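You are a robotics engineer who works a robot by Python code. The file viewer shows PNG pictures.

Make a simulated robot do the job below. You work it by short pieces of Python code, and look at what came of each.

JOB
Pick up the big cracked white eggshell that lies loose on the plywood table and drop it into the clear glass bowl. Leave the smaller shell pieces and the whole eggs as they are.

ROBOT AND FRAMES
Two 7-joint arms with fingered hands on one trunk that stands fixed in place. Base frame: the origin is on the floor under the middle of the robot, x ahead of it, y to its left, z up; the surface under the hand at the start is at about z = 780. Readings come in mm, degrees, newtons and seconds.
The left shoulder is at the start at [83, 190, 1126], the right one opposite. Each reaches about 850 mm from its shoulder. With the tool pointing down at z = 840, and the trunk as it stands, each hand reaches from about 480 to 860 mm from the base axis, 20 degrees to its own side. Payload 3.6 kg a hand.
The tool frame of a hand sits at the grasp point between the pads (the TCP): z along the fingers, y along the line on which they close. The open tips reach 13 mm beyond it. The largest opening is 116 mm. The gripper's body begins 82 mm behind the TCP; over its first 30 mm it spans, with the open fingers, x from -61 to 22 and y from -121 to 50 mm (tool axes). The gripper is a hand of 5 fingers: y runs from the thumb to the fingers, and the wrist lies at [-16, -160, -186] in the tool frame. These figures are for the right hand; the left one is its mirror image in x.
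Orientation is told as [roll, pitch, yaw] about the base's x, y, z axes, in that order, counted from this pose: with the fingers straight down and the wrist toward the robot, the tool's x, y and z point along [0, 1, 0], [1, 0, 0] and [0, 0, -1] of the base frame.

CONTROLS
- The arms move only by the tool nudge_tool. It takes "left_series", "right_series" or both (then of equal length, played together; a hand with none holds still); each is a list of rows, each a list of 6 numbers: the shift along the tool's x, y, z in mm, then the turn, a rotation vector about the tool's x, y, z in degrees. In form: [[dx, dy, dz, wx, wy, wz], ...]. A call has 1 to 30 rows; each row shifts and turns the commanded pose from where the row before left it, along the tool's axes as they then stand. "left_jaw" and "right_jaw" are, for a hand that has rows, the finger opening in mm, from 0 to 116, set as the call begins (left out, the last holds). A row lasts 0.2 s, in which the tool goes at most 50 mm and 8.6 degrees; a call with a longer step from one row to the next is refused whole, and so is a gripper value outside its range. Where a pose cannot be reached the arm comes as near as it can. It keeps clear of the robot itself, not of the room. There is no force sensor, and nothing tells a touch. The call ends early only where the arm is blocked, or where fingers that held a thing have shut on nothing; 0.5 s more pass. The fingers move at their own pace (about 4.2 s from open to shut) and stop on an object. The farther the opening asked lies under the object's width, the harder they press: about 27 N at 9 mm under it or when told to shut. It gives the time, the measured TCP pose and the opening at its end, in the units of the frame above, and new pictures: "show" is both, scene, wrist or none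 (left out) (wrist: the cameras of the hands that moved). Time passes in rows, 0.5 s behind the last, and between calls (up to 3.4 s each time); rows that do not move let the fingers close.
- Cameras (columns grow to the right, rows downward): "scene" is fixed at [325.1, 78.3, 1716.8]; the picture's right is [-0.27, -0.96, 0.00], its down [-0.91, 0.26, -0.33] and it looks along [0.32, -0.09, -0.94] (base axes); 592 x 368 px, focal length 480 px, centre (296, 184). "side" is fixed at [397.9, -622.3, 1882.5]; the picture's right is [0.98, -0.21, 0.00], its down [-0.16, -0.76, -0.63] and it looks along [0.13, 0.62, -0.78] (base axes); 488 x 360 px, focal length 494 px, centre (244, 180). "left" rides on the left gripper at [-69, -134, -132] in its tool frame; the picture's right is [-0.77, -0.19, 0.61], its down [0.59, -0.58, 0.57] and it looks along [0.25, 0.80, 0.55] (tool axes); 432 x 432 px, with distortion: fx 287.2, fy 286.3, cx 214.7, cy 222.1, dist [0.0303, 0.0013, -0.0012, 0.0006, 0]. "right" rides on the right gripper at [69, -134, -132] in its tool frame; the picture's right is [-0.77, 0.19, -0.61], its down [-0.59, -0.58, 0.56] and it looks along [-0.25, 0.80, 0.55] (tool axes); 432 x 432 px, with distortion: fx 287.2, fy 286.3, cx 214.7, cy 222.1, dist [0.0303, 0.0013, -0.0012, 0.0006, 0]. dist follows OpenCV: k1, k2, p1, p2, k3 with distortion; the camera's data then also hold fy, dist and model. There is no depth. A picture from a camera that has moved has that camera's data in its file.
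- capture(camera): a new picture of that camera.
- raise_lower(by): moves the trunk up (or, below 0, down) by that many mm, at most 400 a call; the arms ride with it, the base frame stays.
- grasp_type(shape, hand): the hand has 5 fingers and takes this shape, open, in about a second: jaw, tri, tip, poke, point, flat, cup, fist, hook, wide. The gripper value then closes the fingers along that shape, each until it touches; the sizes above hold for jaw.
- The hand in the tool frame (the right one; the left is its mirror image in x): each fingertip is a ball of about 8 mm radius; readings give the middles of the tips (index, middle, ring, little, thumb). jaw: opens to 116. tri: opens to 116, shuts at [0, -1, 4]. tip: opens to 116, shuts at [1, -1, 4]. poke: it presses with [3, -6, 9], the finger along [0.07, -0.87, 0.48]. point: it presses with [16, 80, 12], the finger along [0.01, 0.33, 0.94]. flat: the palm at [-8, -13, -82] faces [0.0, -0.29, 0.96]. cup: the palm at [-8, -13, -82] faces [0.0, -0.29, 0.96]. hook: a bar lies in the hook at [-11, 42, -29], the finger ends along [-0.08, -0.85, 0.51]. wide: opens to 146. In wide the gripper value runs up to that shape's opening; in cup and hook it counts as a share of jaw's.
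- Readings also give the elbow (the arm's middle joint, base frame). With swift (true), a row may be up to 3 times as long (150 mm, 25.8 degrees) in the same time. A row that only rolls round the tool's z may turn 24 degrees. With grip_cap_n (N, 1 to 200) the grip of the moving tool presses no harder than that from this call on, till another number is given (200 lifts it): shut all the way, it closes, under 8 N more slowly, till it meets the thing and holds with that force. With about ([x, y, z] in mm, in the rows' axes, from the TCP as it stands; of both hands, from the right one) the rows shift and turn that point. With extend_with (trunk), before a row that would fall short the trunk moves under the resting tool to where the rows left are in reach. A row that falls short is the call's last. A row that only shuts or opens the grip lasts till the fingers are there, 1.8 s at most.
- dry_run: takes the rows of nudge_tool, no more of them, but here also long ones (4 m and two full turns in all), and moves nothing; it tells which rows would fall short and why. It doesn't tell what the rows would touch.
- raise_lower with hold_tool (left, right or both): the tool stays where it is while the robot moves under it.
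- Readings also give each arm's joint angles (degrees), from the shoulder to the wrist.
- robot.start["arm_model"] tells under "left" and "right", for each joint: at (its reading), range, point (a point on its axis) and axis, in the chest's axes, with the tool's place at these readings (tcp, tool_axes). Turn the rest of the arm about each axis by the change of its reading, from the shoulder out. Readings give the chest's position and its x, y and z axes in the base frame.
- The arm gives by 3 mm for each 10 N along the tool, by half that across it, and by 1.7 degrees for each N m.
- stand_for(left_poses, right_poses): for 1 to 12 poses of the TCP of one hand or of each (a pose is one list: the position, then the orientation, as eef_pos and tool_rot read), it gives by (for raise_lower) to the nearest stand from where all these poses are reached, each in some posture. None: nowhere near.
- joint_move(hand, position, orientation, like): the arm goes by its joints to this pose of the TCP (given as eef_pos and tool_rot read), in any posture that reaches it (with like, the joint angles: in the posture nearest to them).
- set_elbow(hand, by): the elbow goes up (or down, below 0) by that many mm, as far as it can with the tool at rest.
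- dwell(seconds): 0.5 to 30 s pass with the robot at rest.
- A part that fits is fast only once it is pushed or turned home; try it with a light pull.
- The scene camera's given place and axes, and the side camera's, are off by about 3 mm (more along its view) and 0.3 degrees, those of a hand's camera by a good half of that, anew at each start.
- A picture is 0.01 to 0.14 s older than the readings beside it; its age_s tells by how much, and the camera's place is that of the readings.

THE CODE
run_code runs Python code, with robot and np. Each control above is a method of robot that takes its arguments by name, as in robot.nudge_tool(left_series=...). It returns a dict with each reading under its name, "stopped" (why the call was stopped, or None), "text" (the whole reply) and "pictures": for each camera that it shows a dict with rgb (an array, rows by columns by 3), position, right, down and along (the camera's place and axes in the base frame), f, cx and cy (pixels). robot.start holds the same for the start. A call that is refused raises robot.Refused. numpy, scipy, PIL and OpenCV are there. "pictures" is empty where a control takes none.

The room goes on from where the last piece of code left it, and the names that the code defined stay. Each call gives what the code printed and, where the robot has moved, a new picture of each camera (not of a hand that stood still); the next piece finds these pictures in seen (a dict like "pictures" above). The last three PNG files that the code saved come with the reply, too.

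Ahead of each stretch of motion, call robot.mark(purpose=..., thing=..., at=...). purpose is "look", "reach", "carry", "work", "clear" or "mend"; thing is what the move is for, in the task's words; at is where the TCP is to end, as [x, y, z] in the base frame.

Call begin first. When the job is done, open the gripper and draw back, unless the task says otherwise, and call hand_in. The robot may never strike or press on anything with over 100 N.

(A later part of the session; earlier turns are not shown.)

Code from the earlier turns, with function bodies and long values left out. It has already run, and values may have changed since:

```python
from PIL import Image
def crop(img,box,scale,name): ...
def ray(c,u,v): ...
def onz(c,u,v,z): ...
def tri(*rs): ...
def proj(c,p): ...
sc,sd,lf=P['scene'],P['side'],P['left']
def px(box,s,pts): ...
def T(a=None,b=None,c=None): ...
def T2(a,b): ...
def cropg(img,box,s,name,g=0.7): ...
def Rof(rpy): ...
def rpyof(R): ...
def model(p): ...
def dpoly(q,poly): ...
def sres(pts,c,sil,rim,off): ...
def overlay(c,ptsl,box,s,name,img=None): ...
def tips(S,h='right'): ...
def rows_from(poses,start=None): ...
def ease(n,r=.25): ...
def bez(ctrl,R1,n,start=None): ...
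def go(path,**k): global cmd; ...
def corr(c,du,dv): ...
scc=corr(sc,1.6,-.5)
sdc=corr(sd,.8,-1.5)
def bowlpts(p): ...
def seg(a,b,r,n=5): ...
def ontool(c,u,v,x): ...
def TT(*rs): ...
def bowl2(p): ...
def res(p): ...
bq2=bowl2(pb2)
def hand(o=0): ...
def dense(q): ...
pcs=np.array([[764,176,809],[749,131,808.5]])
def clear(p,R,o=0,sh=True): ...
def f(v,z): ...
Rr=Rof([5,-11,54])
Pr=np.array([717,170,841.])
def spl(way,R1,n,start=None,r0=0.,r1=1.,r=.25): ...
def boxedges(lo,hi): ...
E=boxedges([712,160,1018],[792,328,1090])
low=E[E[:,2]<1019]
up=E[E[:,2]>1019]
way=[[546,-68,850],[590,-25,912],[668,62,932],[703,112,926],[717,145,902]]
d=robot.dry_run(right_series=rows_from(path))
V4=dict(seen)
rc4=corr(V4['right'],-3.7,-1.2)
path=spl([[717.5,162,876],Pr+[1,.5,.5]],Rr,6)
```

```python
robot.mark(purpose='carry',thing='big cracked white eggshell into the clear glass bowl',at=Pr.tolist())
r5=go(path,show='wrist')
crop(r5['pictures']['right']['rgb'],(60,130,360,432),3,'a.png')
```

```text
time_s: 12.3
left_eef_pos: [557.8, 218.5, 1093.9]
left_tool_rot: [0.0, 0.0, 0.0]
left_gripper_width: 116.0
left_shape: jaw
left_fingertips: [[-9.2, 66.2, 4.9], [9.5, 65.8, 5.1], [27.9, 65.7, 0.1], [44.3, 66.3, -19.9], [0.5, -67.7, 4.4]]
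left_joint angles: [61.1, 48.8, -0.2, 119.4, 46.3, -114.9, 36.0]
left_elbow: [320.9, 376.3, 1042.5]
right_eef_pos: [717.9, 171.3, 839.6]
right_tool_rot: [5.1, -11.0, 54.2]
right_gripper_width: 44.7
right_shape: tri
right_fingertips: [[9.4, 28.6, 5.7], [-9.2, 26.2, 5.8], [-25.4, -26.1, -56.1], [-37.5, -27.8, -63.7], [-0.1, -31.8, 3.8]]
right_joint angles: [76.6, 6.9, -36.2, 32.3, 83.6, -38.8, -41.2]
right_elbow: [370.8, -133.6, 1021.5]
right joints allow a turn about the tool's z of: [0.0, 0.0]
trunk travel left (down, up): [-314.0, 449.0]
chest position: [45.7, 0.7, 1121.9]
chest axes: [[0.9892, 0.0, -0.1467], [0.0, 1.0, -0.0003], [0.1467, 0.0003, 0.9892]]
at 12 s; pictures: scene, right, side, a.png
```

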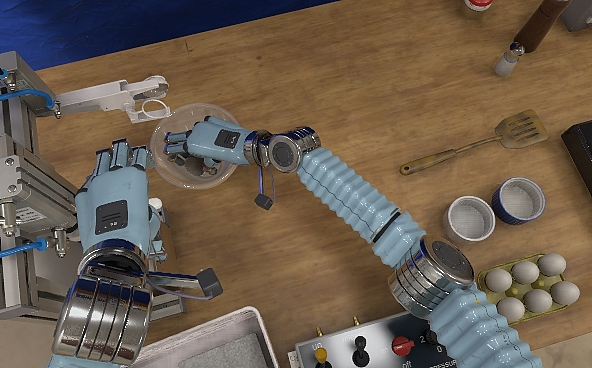

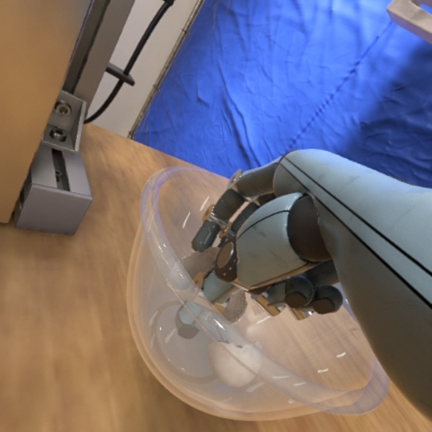

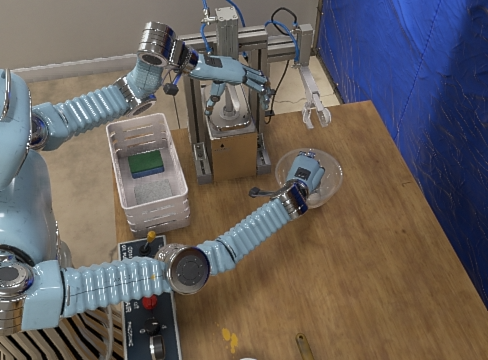

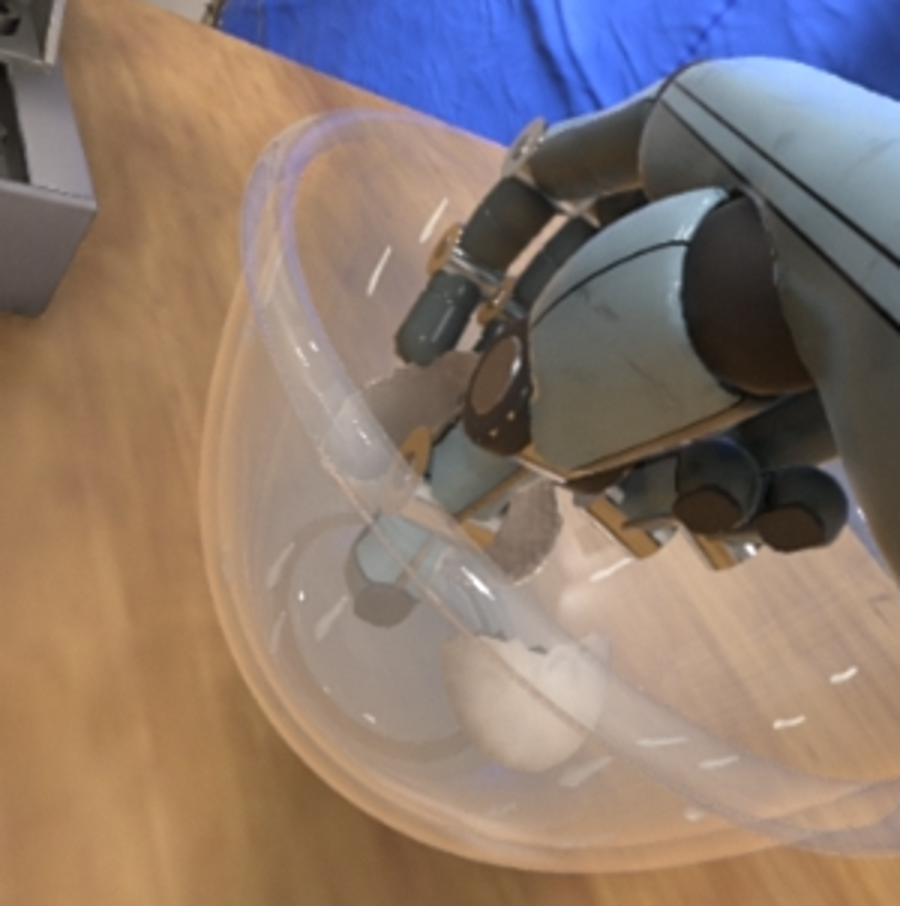

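```python
robot.mark(purpose='clear',thing='big cracked white eggshell',at=Pr.tolist())
r6=robot.nudge_tool(right_series=[[0,0,0,0,0,0]],right_jaw=58,show='wrist');print(r6['text'])
crop(r6['pictures']['right']['rgb'],(60,130,360,432),3,'a.png')
```

```text
time_s: 13.6
left_eef_pos: [557.8, 218.4, 1093.8]
left_tool_rot: [0.0, 0.0, 0.0]
left_gripper_width: 116.0
left_shape: jaw
left_fingertips: [[-9.2, 66.2, 4.9], [9.5, 65.8, 5.1], [27.9, 65.7, 0.1], [44.3, 66.3, -19.9], [0.5, -67.7, 4.4]]
left_joint angles: [61.1, 48.8, -0.2, 119.4, 46.3, -114.9, 36.0]
left_elbow: [320.9, 376.3, 1042.5]
right_eef_pos: [718.0, 171.1, 839.7]
right_tool_rot: [5.1, -10.9, 54.2]
right_gripper_width: 58.6
right_shape: tri
right_fingertips: [[8.6, 36.9, 4.2], [-10.3, 37.6, 4.3], [-25.6, -26.3, -50.5], [-36.3, -28.2, -61.3], [-0.5, -37.8, 4.5]]
right_joint angles: [76.6, 7.0, -36.3, 32.4, 83.5, -38.8, -41.1]
right_elbow: [370.8, -133.6, 1021.5]
right joints allow a turn about the tool's z of: [0.0, 0.0]
trunk travel left (down, up): [-314.0, 449.0]
chest position: [45.7, 0.7, 1121.9]
chest axes: [[0.9892, 0.0, -0.1467], [0.0, 1.0, -0.0003], [0.1467, 0.0002, 0.9892]]
at 14 s; pictures: scene, right, side, a.png
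```

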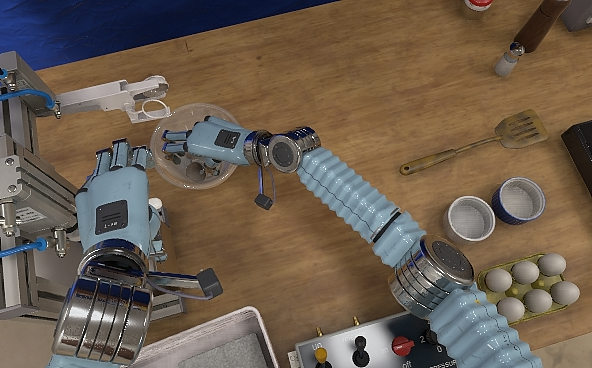

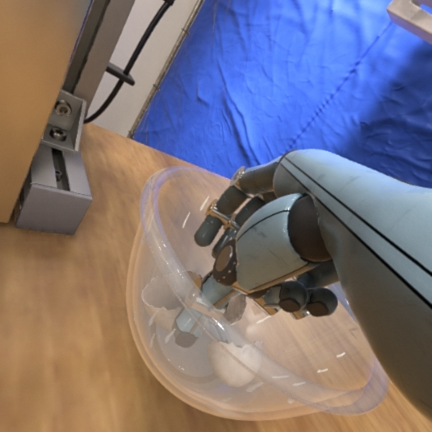

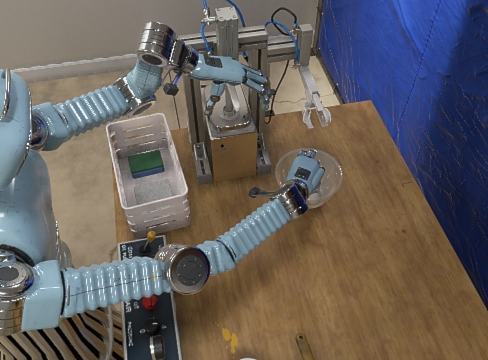

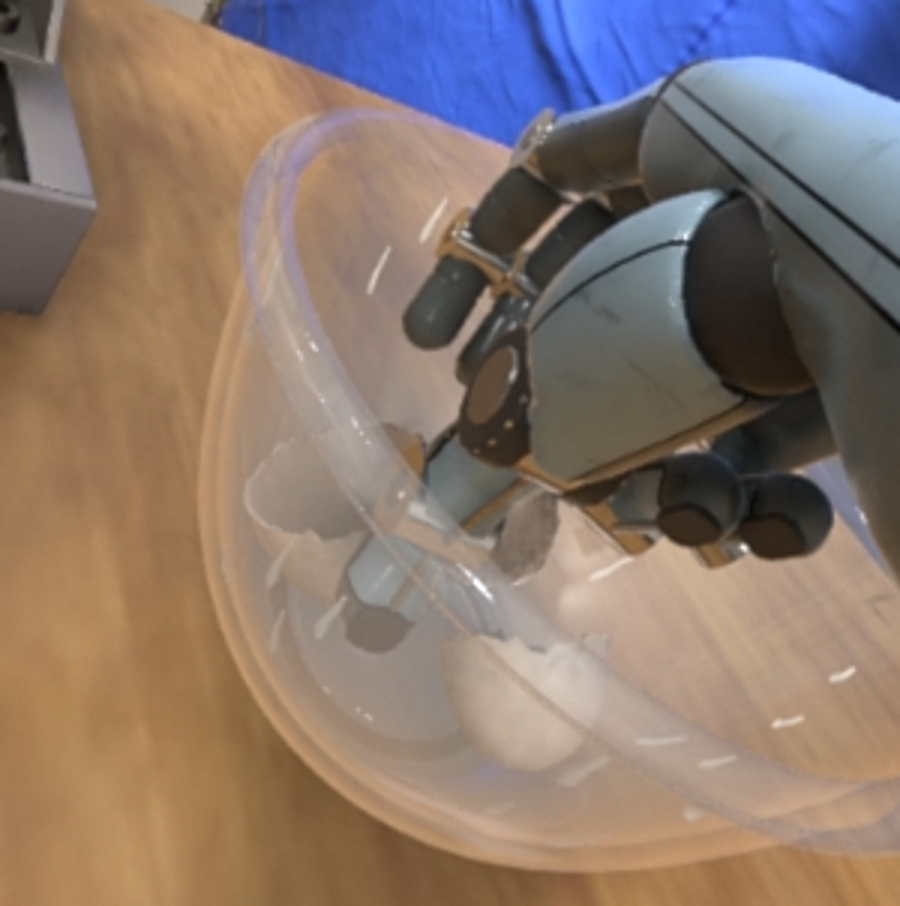

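```python
Pe=np.array([590,-90,980.])
p1=spl([[718.5,163,876],[718,146,903],[704,112,927],[685,82,935]],Rr,8)
p2=spl([[640,0,955],Pe],Rof([0,0,25]),9,start=[p1[-1][0],Rr])
C=np.array([clear(q,Q,7) for q,Q in spl([[718.5,163,876],[718,146,903],[704,112,927],[685,82,935]],Rr,50)]);print(C.min(0)[[0,1,4,5]])
C2=np.array([clear(q,Q,35) for q,Q in p2]);print(C2.min(0)[[0,1,4,5]])
d=robot.dry_run(right_series=rows_from(p1+p2));print(d['text'])
if 'every row' in d['text'] and C.min(0)[0]>7 and C2.min(0)[0]>10:
    robot.mark(purpose='clear',thing='clear glass bowl',at=Pe.tolist())
    r7=go(p1)
    if not r7['stopped']: r8=go(p2,right_jaw=116)
```

```text
[10.98  9.03 10.9  99.79]
[ 53.85 103.23  28.78 111.04]
every row is in reach
right fingertips at the last pose, as now bent (base frame): [[619.0, -66.0, 974.0], [627.0, -83.0, 974.0], [576.0, -125.0, 1030.0], [580.0, -135.0, 1040.0], [555.0, -106.0, 974.0]]
time_s: 15.8
left_eef_pos: [557.7, 218.4, 1093.8]
left_tool_rot: [0.0, 0.1, 0.0]
left_gripper_width: 116.0
left_shape: jaw
left_fingertips: [[-9.2, 66.2, 4.9], [9.5, 65.8, 5.1], [27.9, 65.7, 0.1], [44.3, 66.3, -19.9], [0.5, -67.7, 4.4]]
left_joint angles: [61.2, 48.9, -0.2, 119.4, 46.4, -114.9, 36.0]
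left_elbow: [320.9, 376.3, 1042.5]
right_eef_pos: [684.2, 82.2, 933.0]
right_tool_rot: [5.1, -11.0, 54.2]
right_gripper_width: 58.9
right_shape: tri
right_fingertips: [[8.6, 36.9, 4.2], [-10.3, 37.6, 4.3], [-25.6, -26.3, -50.5], [-36.3, -28.2, -61.3], [-0.5, -37.8, 4.5]]
right_joint angles: [70.3, 29.7, -38.6, 70.5, 77.7, -48.9, -15.6]
right_elbow: [367.8, -262.8, 1019.8]
right joints allow a turn about the tool's z of: [110.0, -30.0]
trunk travel left (down, up): [-314.0, 449.0]
chest position: [45.8, 0.5, 1121.6]
chest axes: [[0.9891, -0.0001, -0.147], [0.0, 1.0, -0.0001], [0.147, 0.0001, 0.9891]]
time_s: 18.1
left_eef_pos: [557.8, 218.2, 1093.7]
left_tool_rot: [0.0, 0.1, 0.0]
left_gripper_width: 116.0
left_shape: jaw
left_fingertips: [[-9.2, 66.2, 4.9], [9.5, 65.8, 5.1], [27.9, 65.7, 0.1], [44.3, 66.3, -19.9], [0.5, -67.7, 4.4]]
left_joint angles: [61.2, 48.8, -0.2, 119.4, 46.4, -114.9, 36.0]
left_elbow: [319.8, 374.6, 1040.2]
right_eef_pos: [589.3, -89.3, 979.0]
right_tool_rot: [0.1, -0.1, 25.4]
right_gripper_width: 115.9
right_shape: tri
right_fingertips: [[9.2, 66.1, 5.2], [-10.3, 66.4, 5.6], [-25.6, -26.3, -50.5], [-36.3, -28.2, -61.3], [-0.1, -67.4, 3.8]]
right_joint angles: [61.9, 57.8, -33.9, 115.4, 55.7, -73.1, 36.7]
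right_elbow: [302.8, -401.5, 1057.4]
right joints allow a turn about the tool's z of: [130.0, -90.0]
trunk travel left (down, up): [-314.0, 449.0]
chest position: [45.8, 0.5, 1121.4]
chest axes: [[0.9891, -0.0001, -0.1472], [0.0001, 1.0, -0.0001], [0.1472, 0.0001, 0.9891]]
at 18 s; pictures: scene, right, side
```

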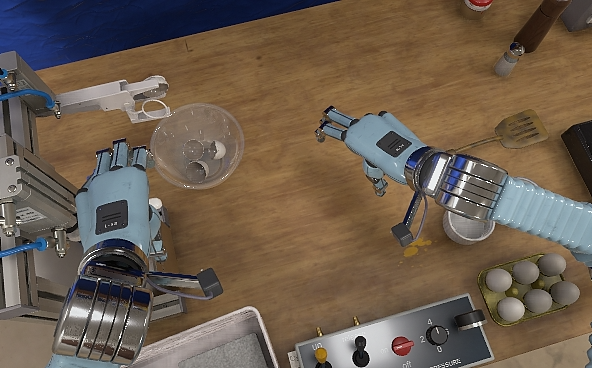

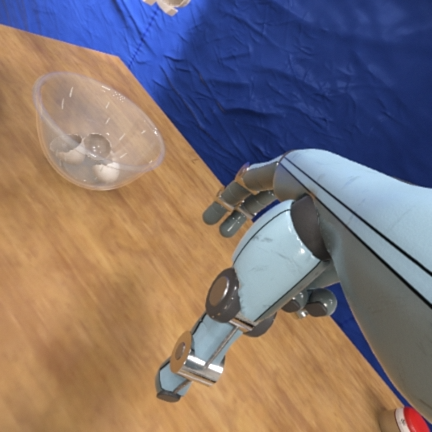

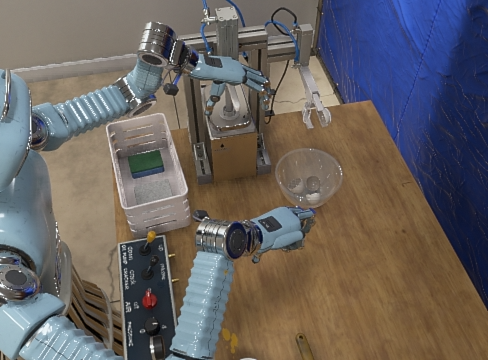

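```python
e=seen['scene']['rgb'];s0=sc['rgb']
Image.fromarray(np.hstack([s0[65:200,120:260],e[65:200,120:260]])).resize((1680,810),Image.BICUBIC).save('a.png')
Image.fromarray(np.clip(np.abs(e.astype(int)-s0)*3,0,255).astype(np.uint8)).resize((1184,736)).save('b.png')
l=robot.capture(camera='left')['pictures']['left']['rgb']
Image.fromarray(np.hstack([lf['rgb'][130:320,190:390],l[130:320,190:390]])).resize((1600,760),Image.BICUBIC).save('c.png')
```

```text
at 18 s; pictures: a.png, b.png, c.png
```

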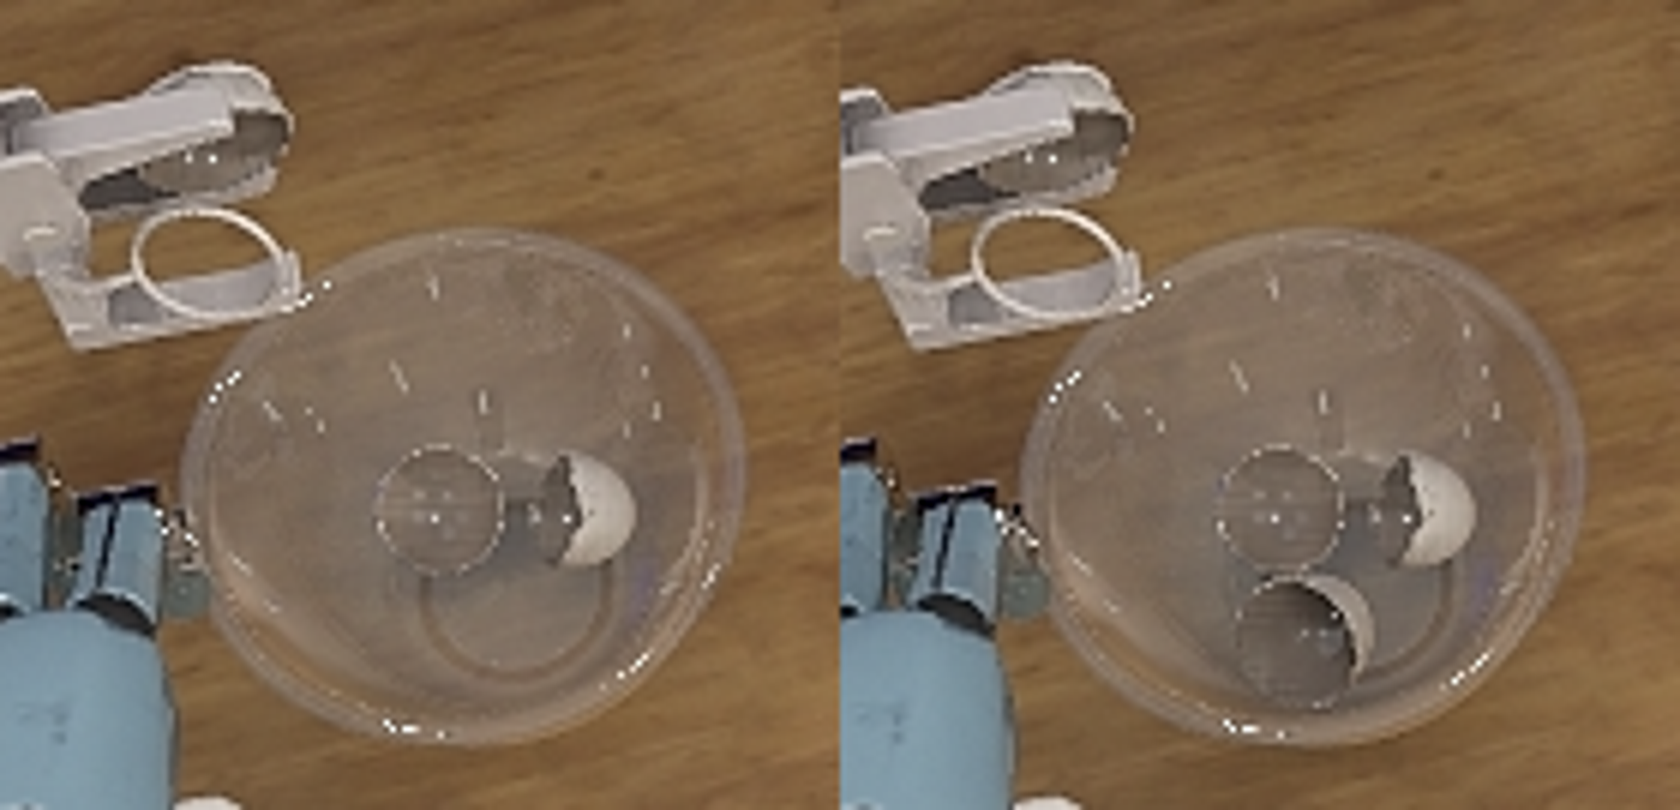

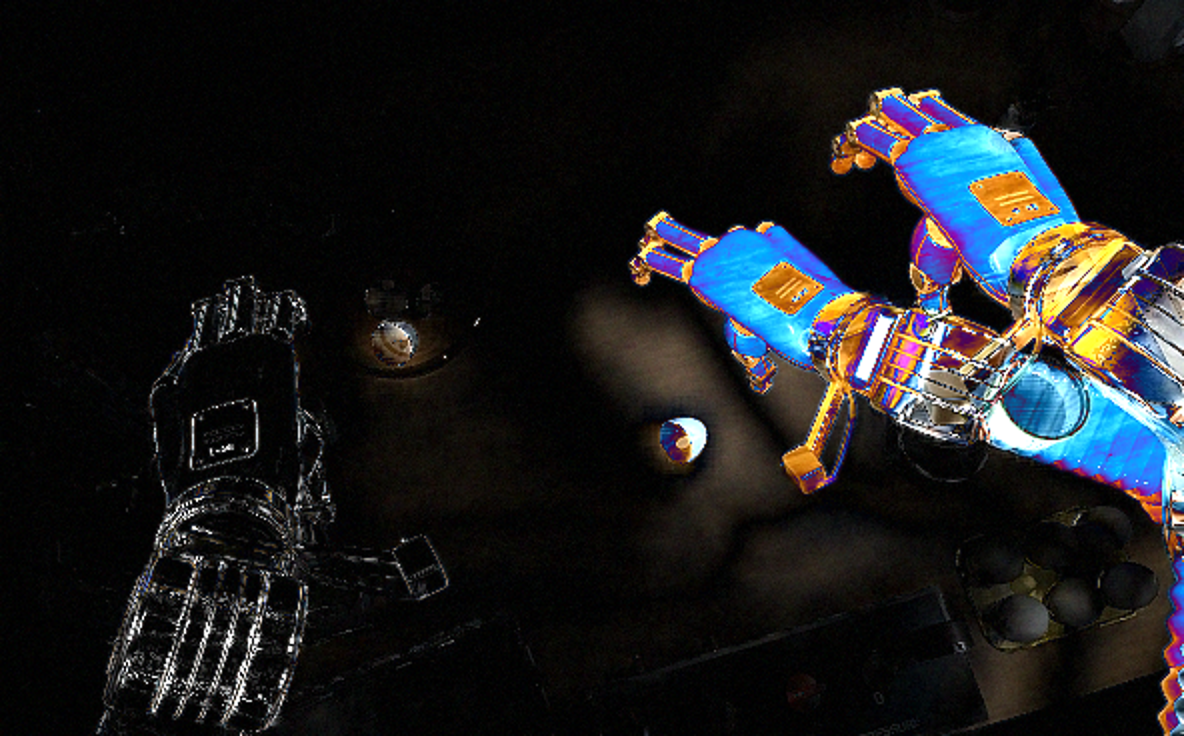

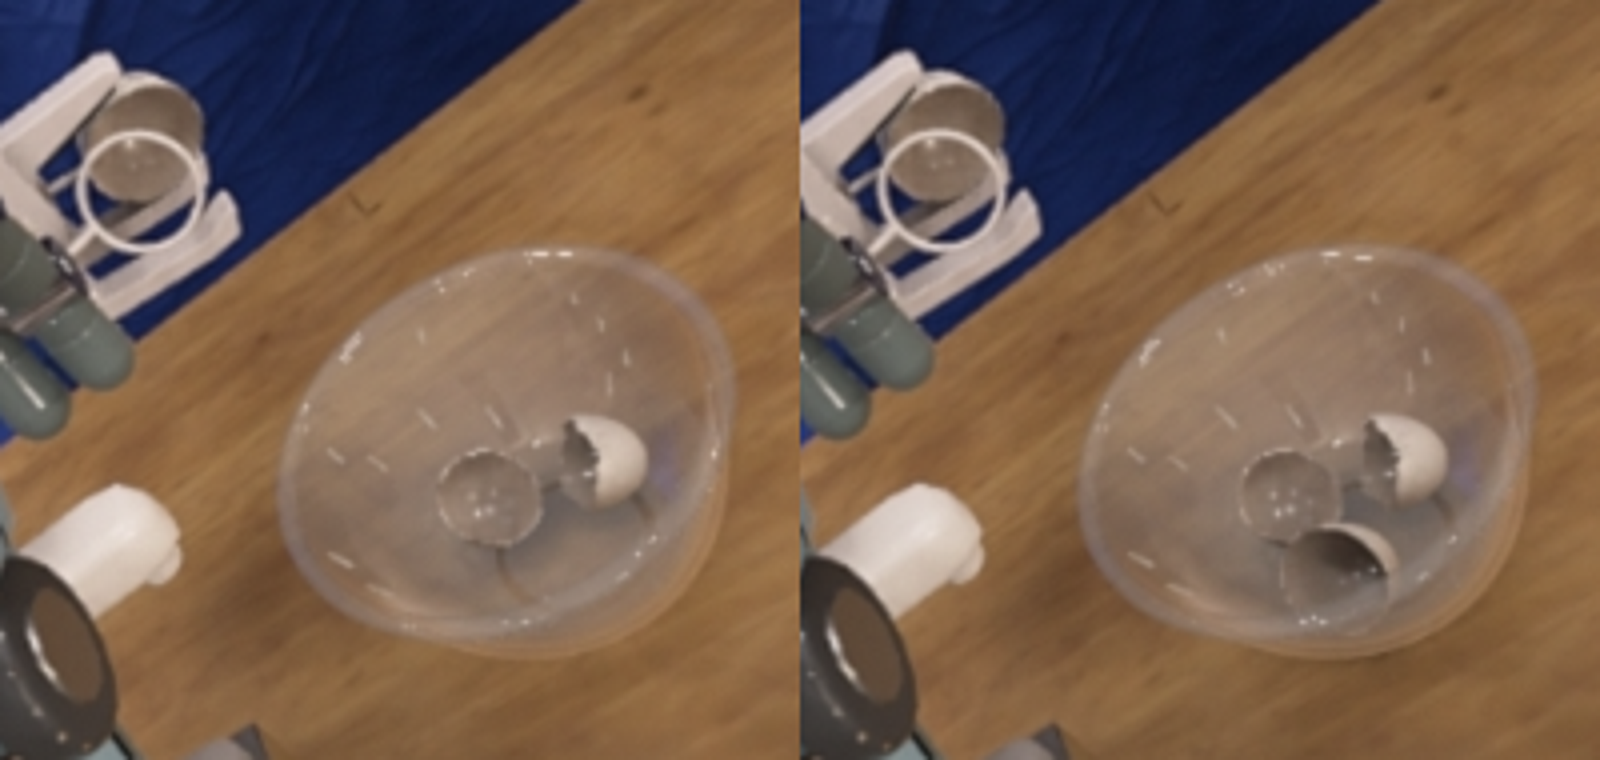

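Request:
hand_in()

```text
Handed in.
```

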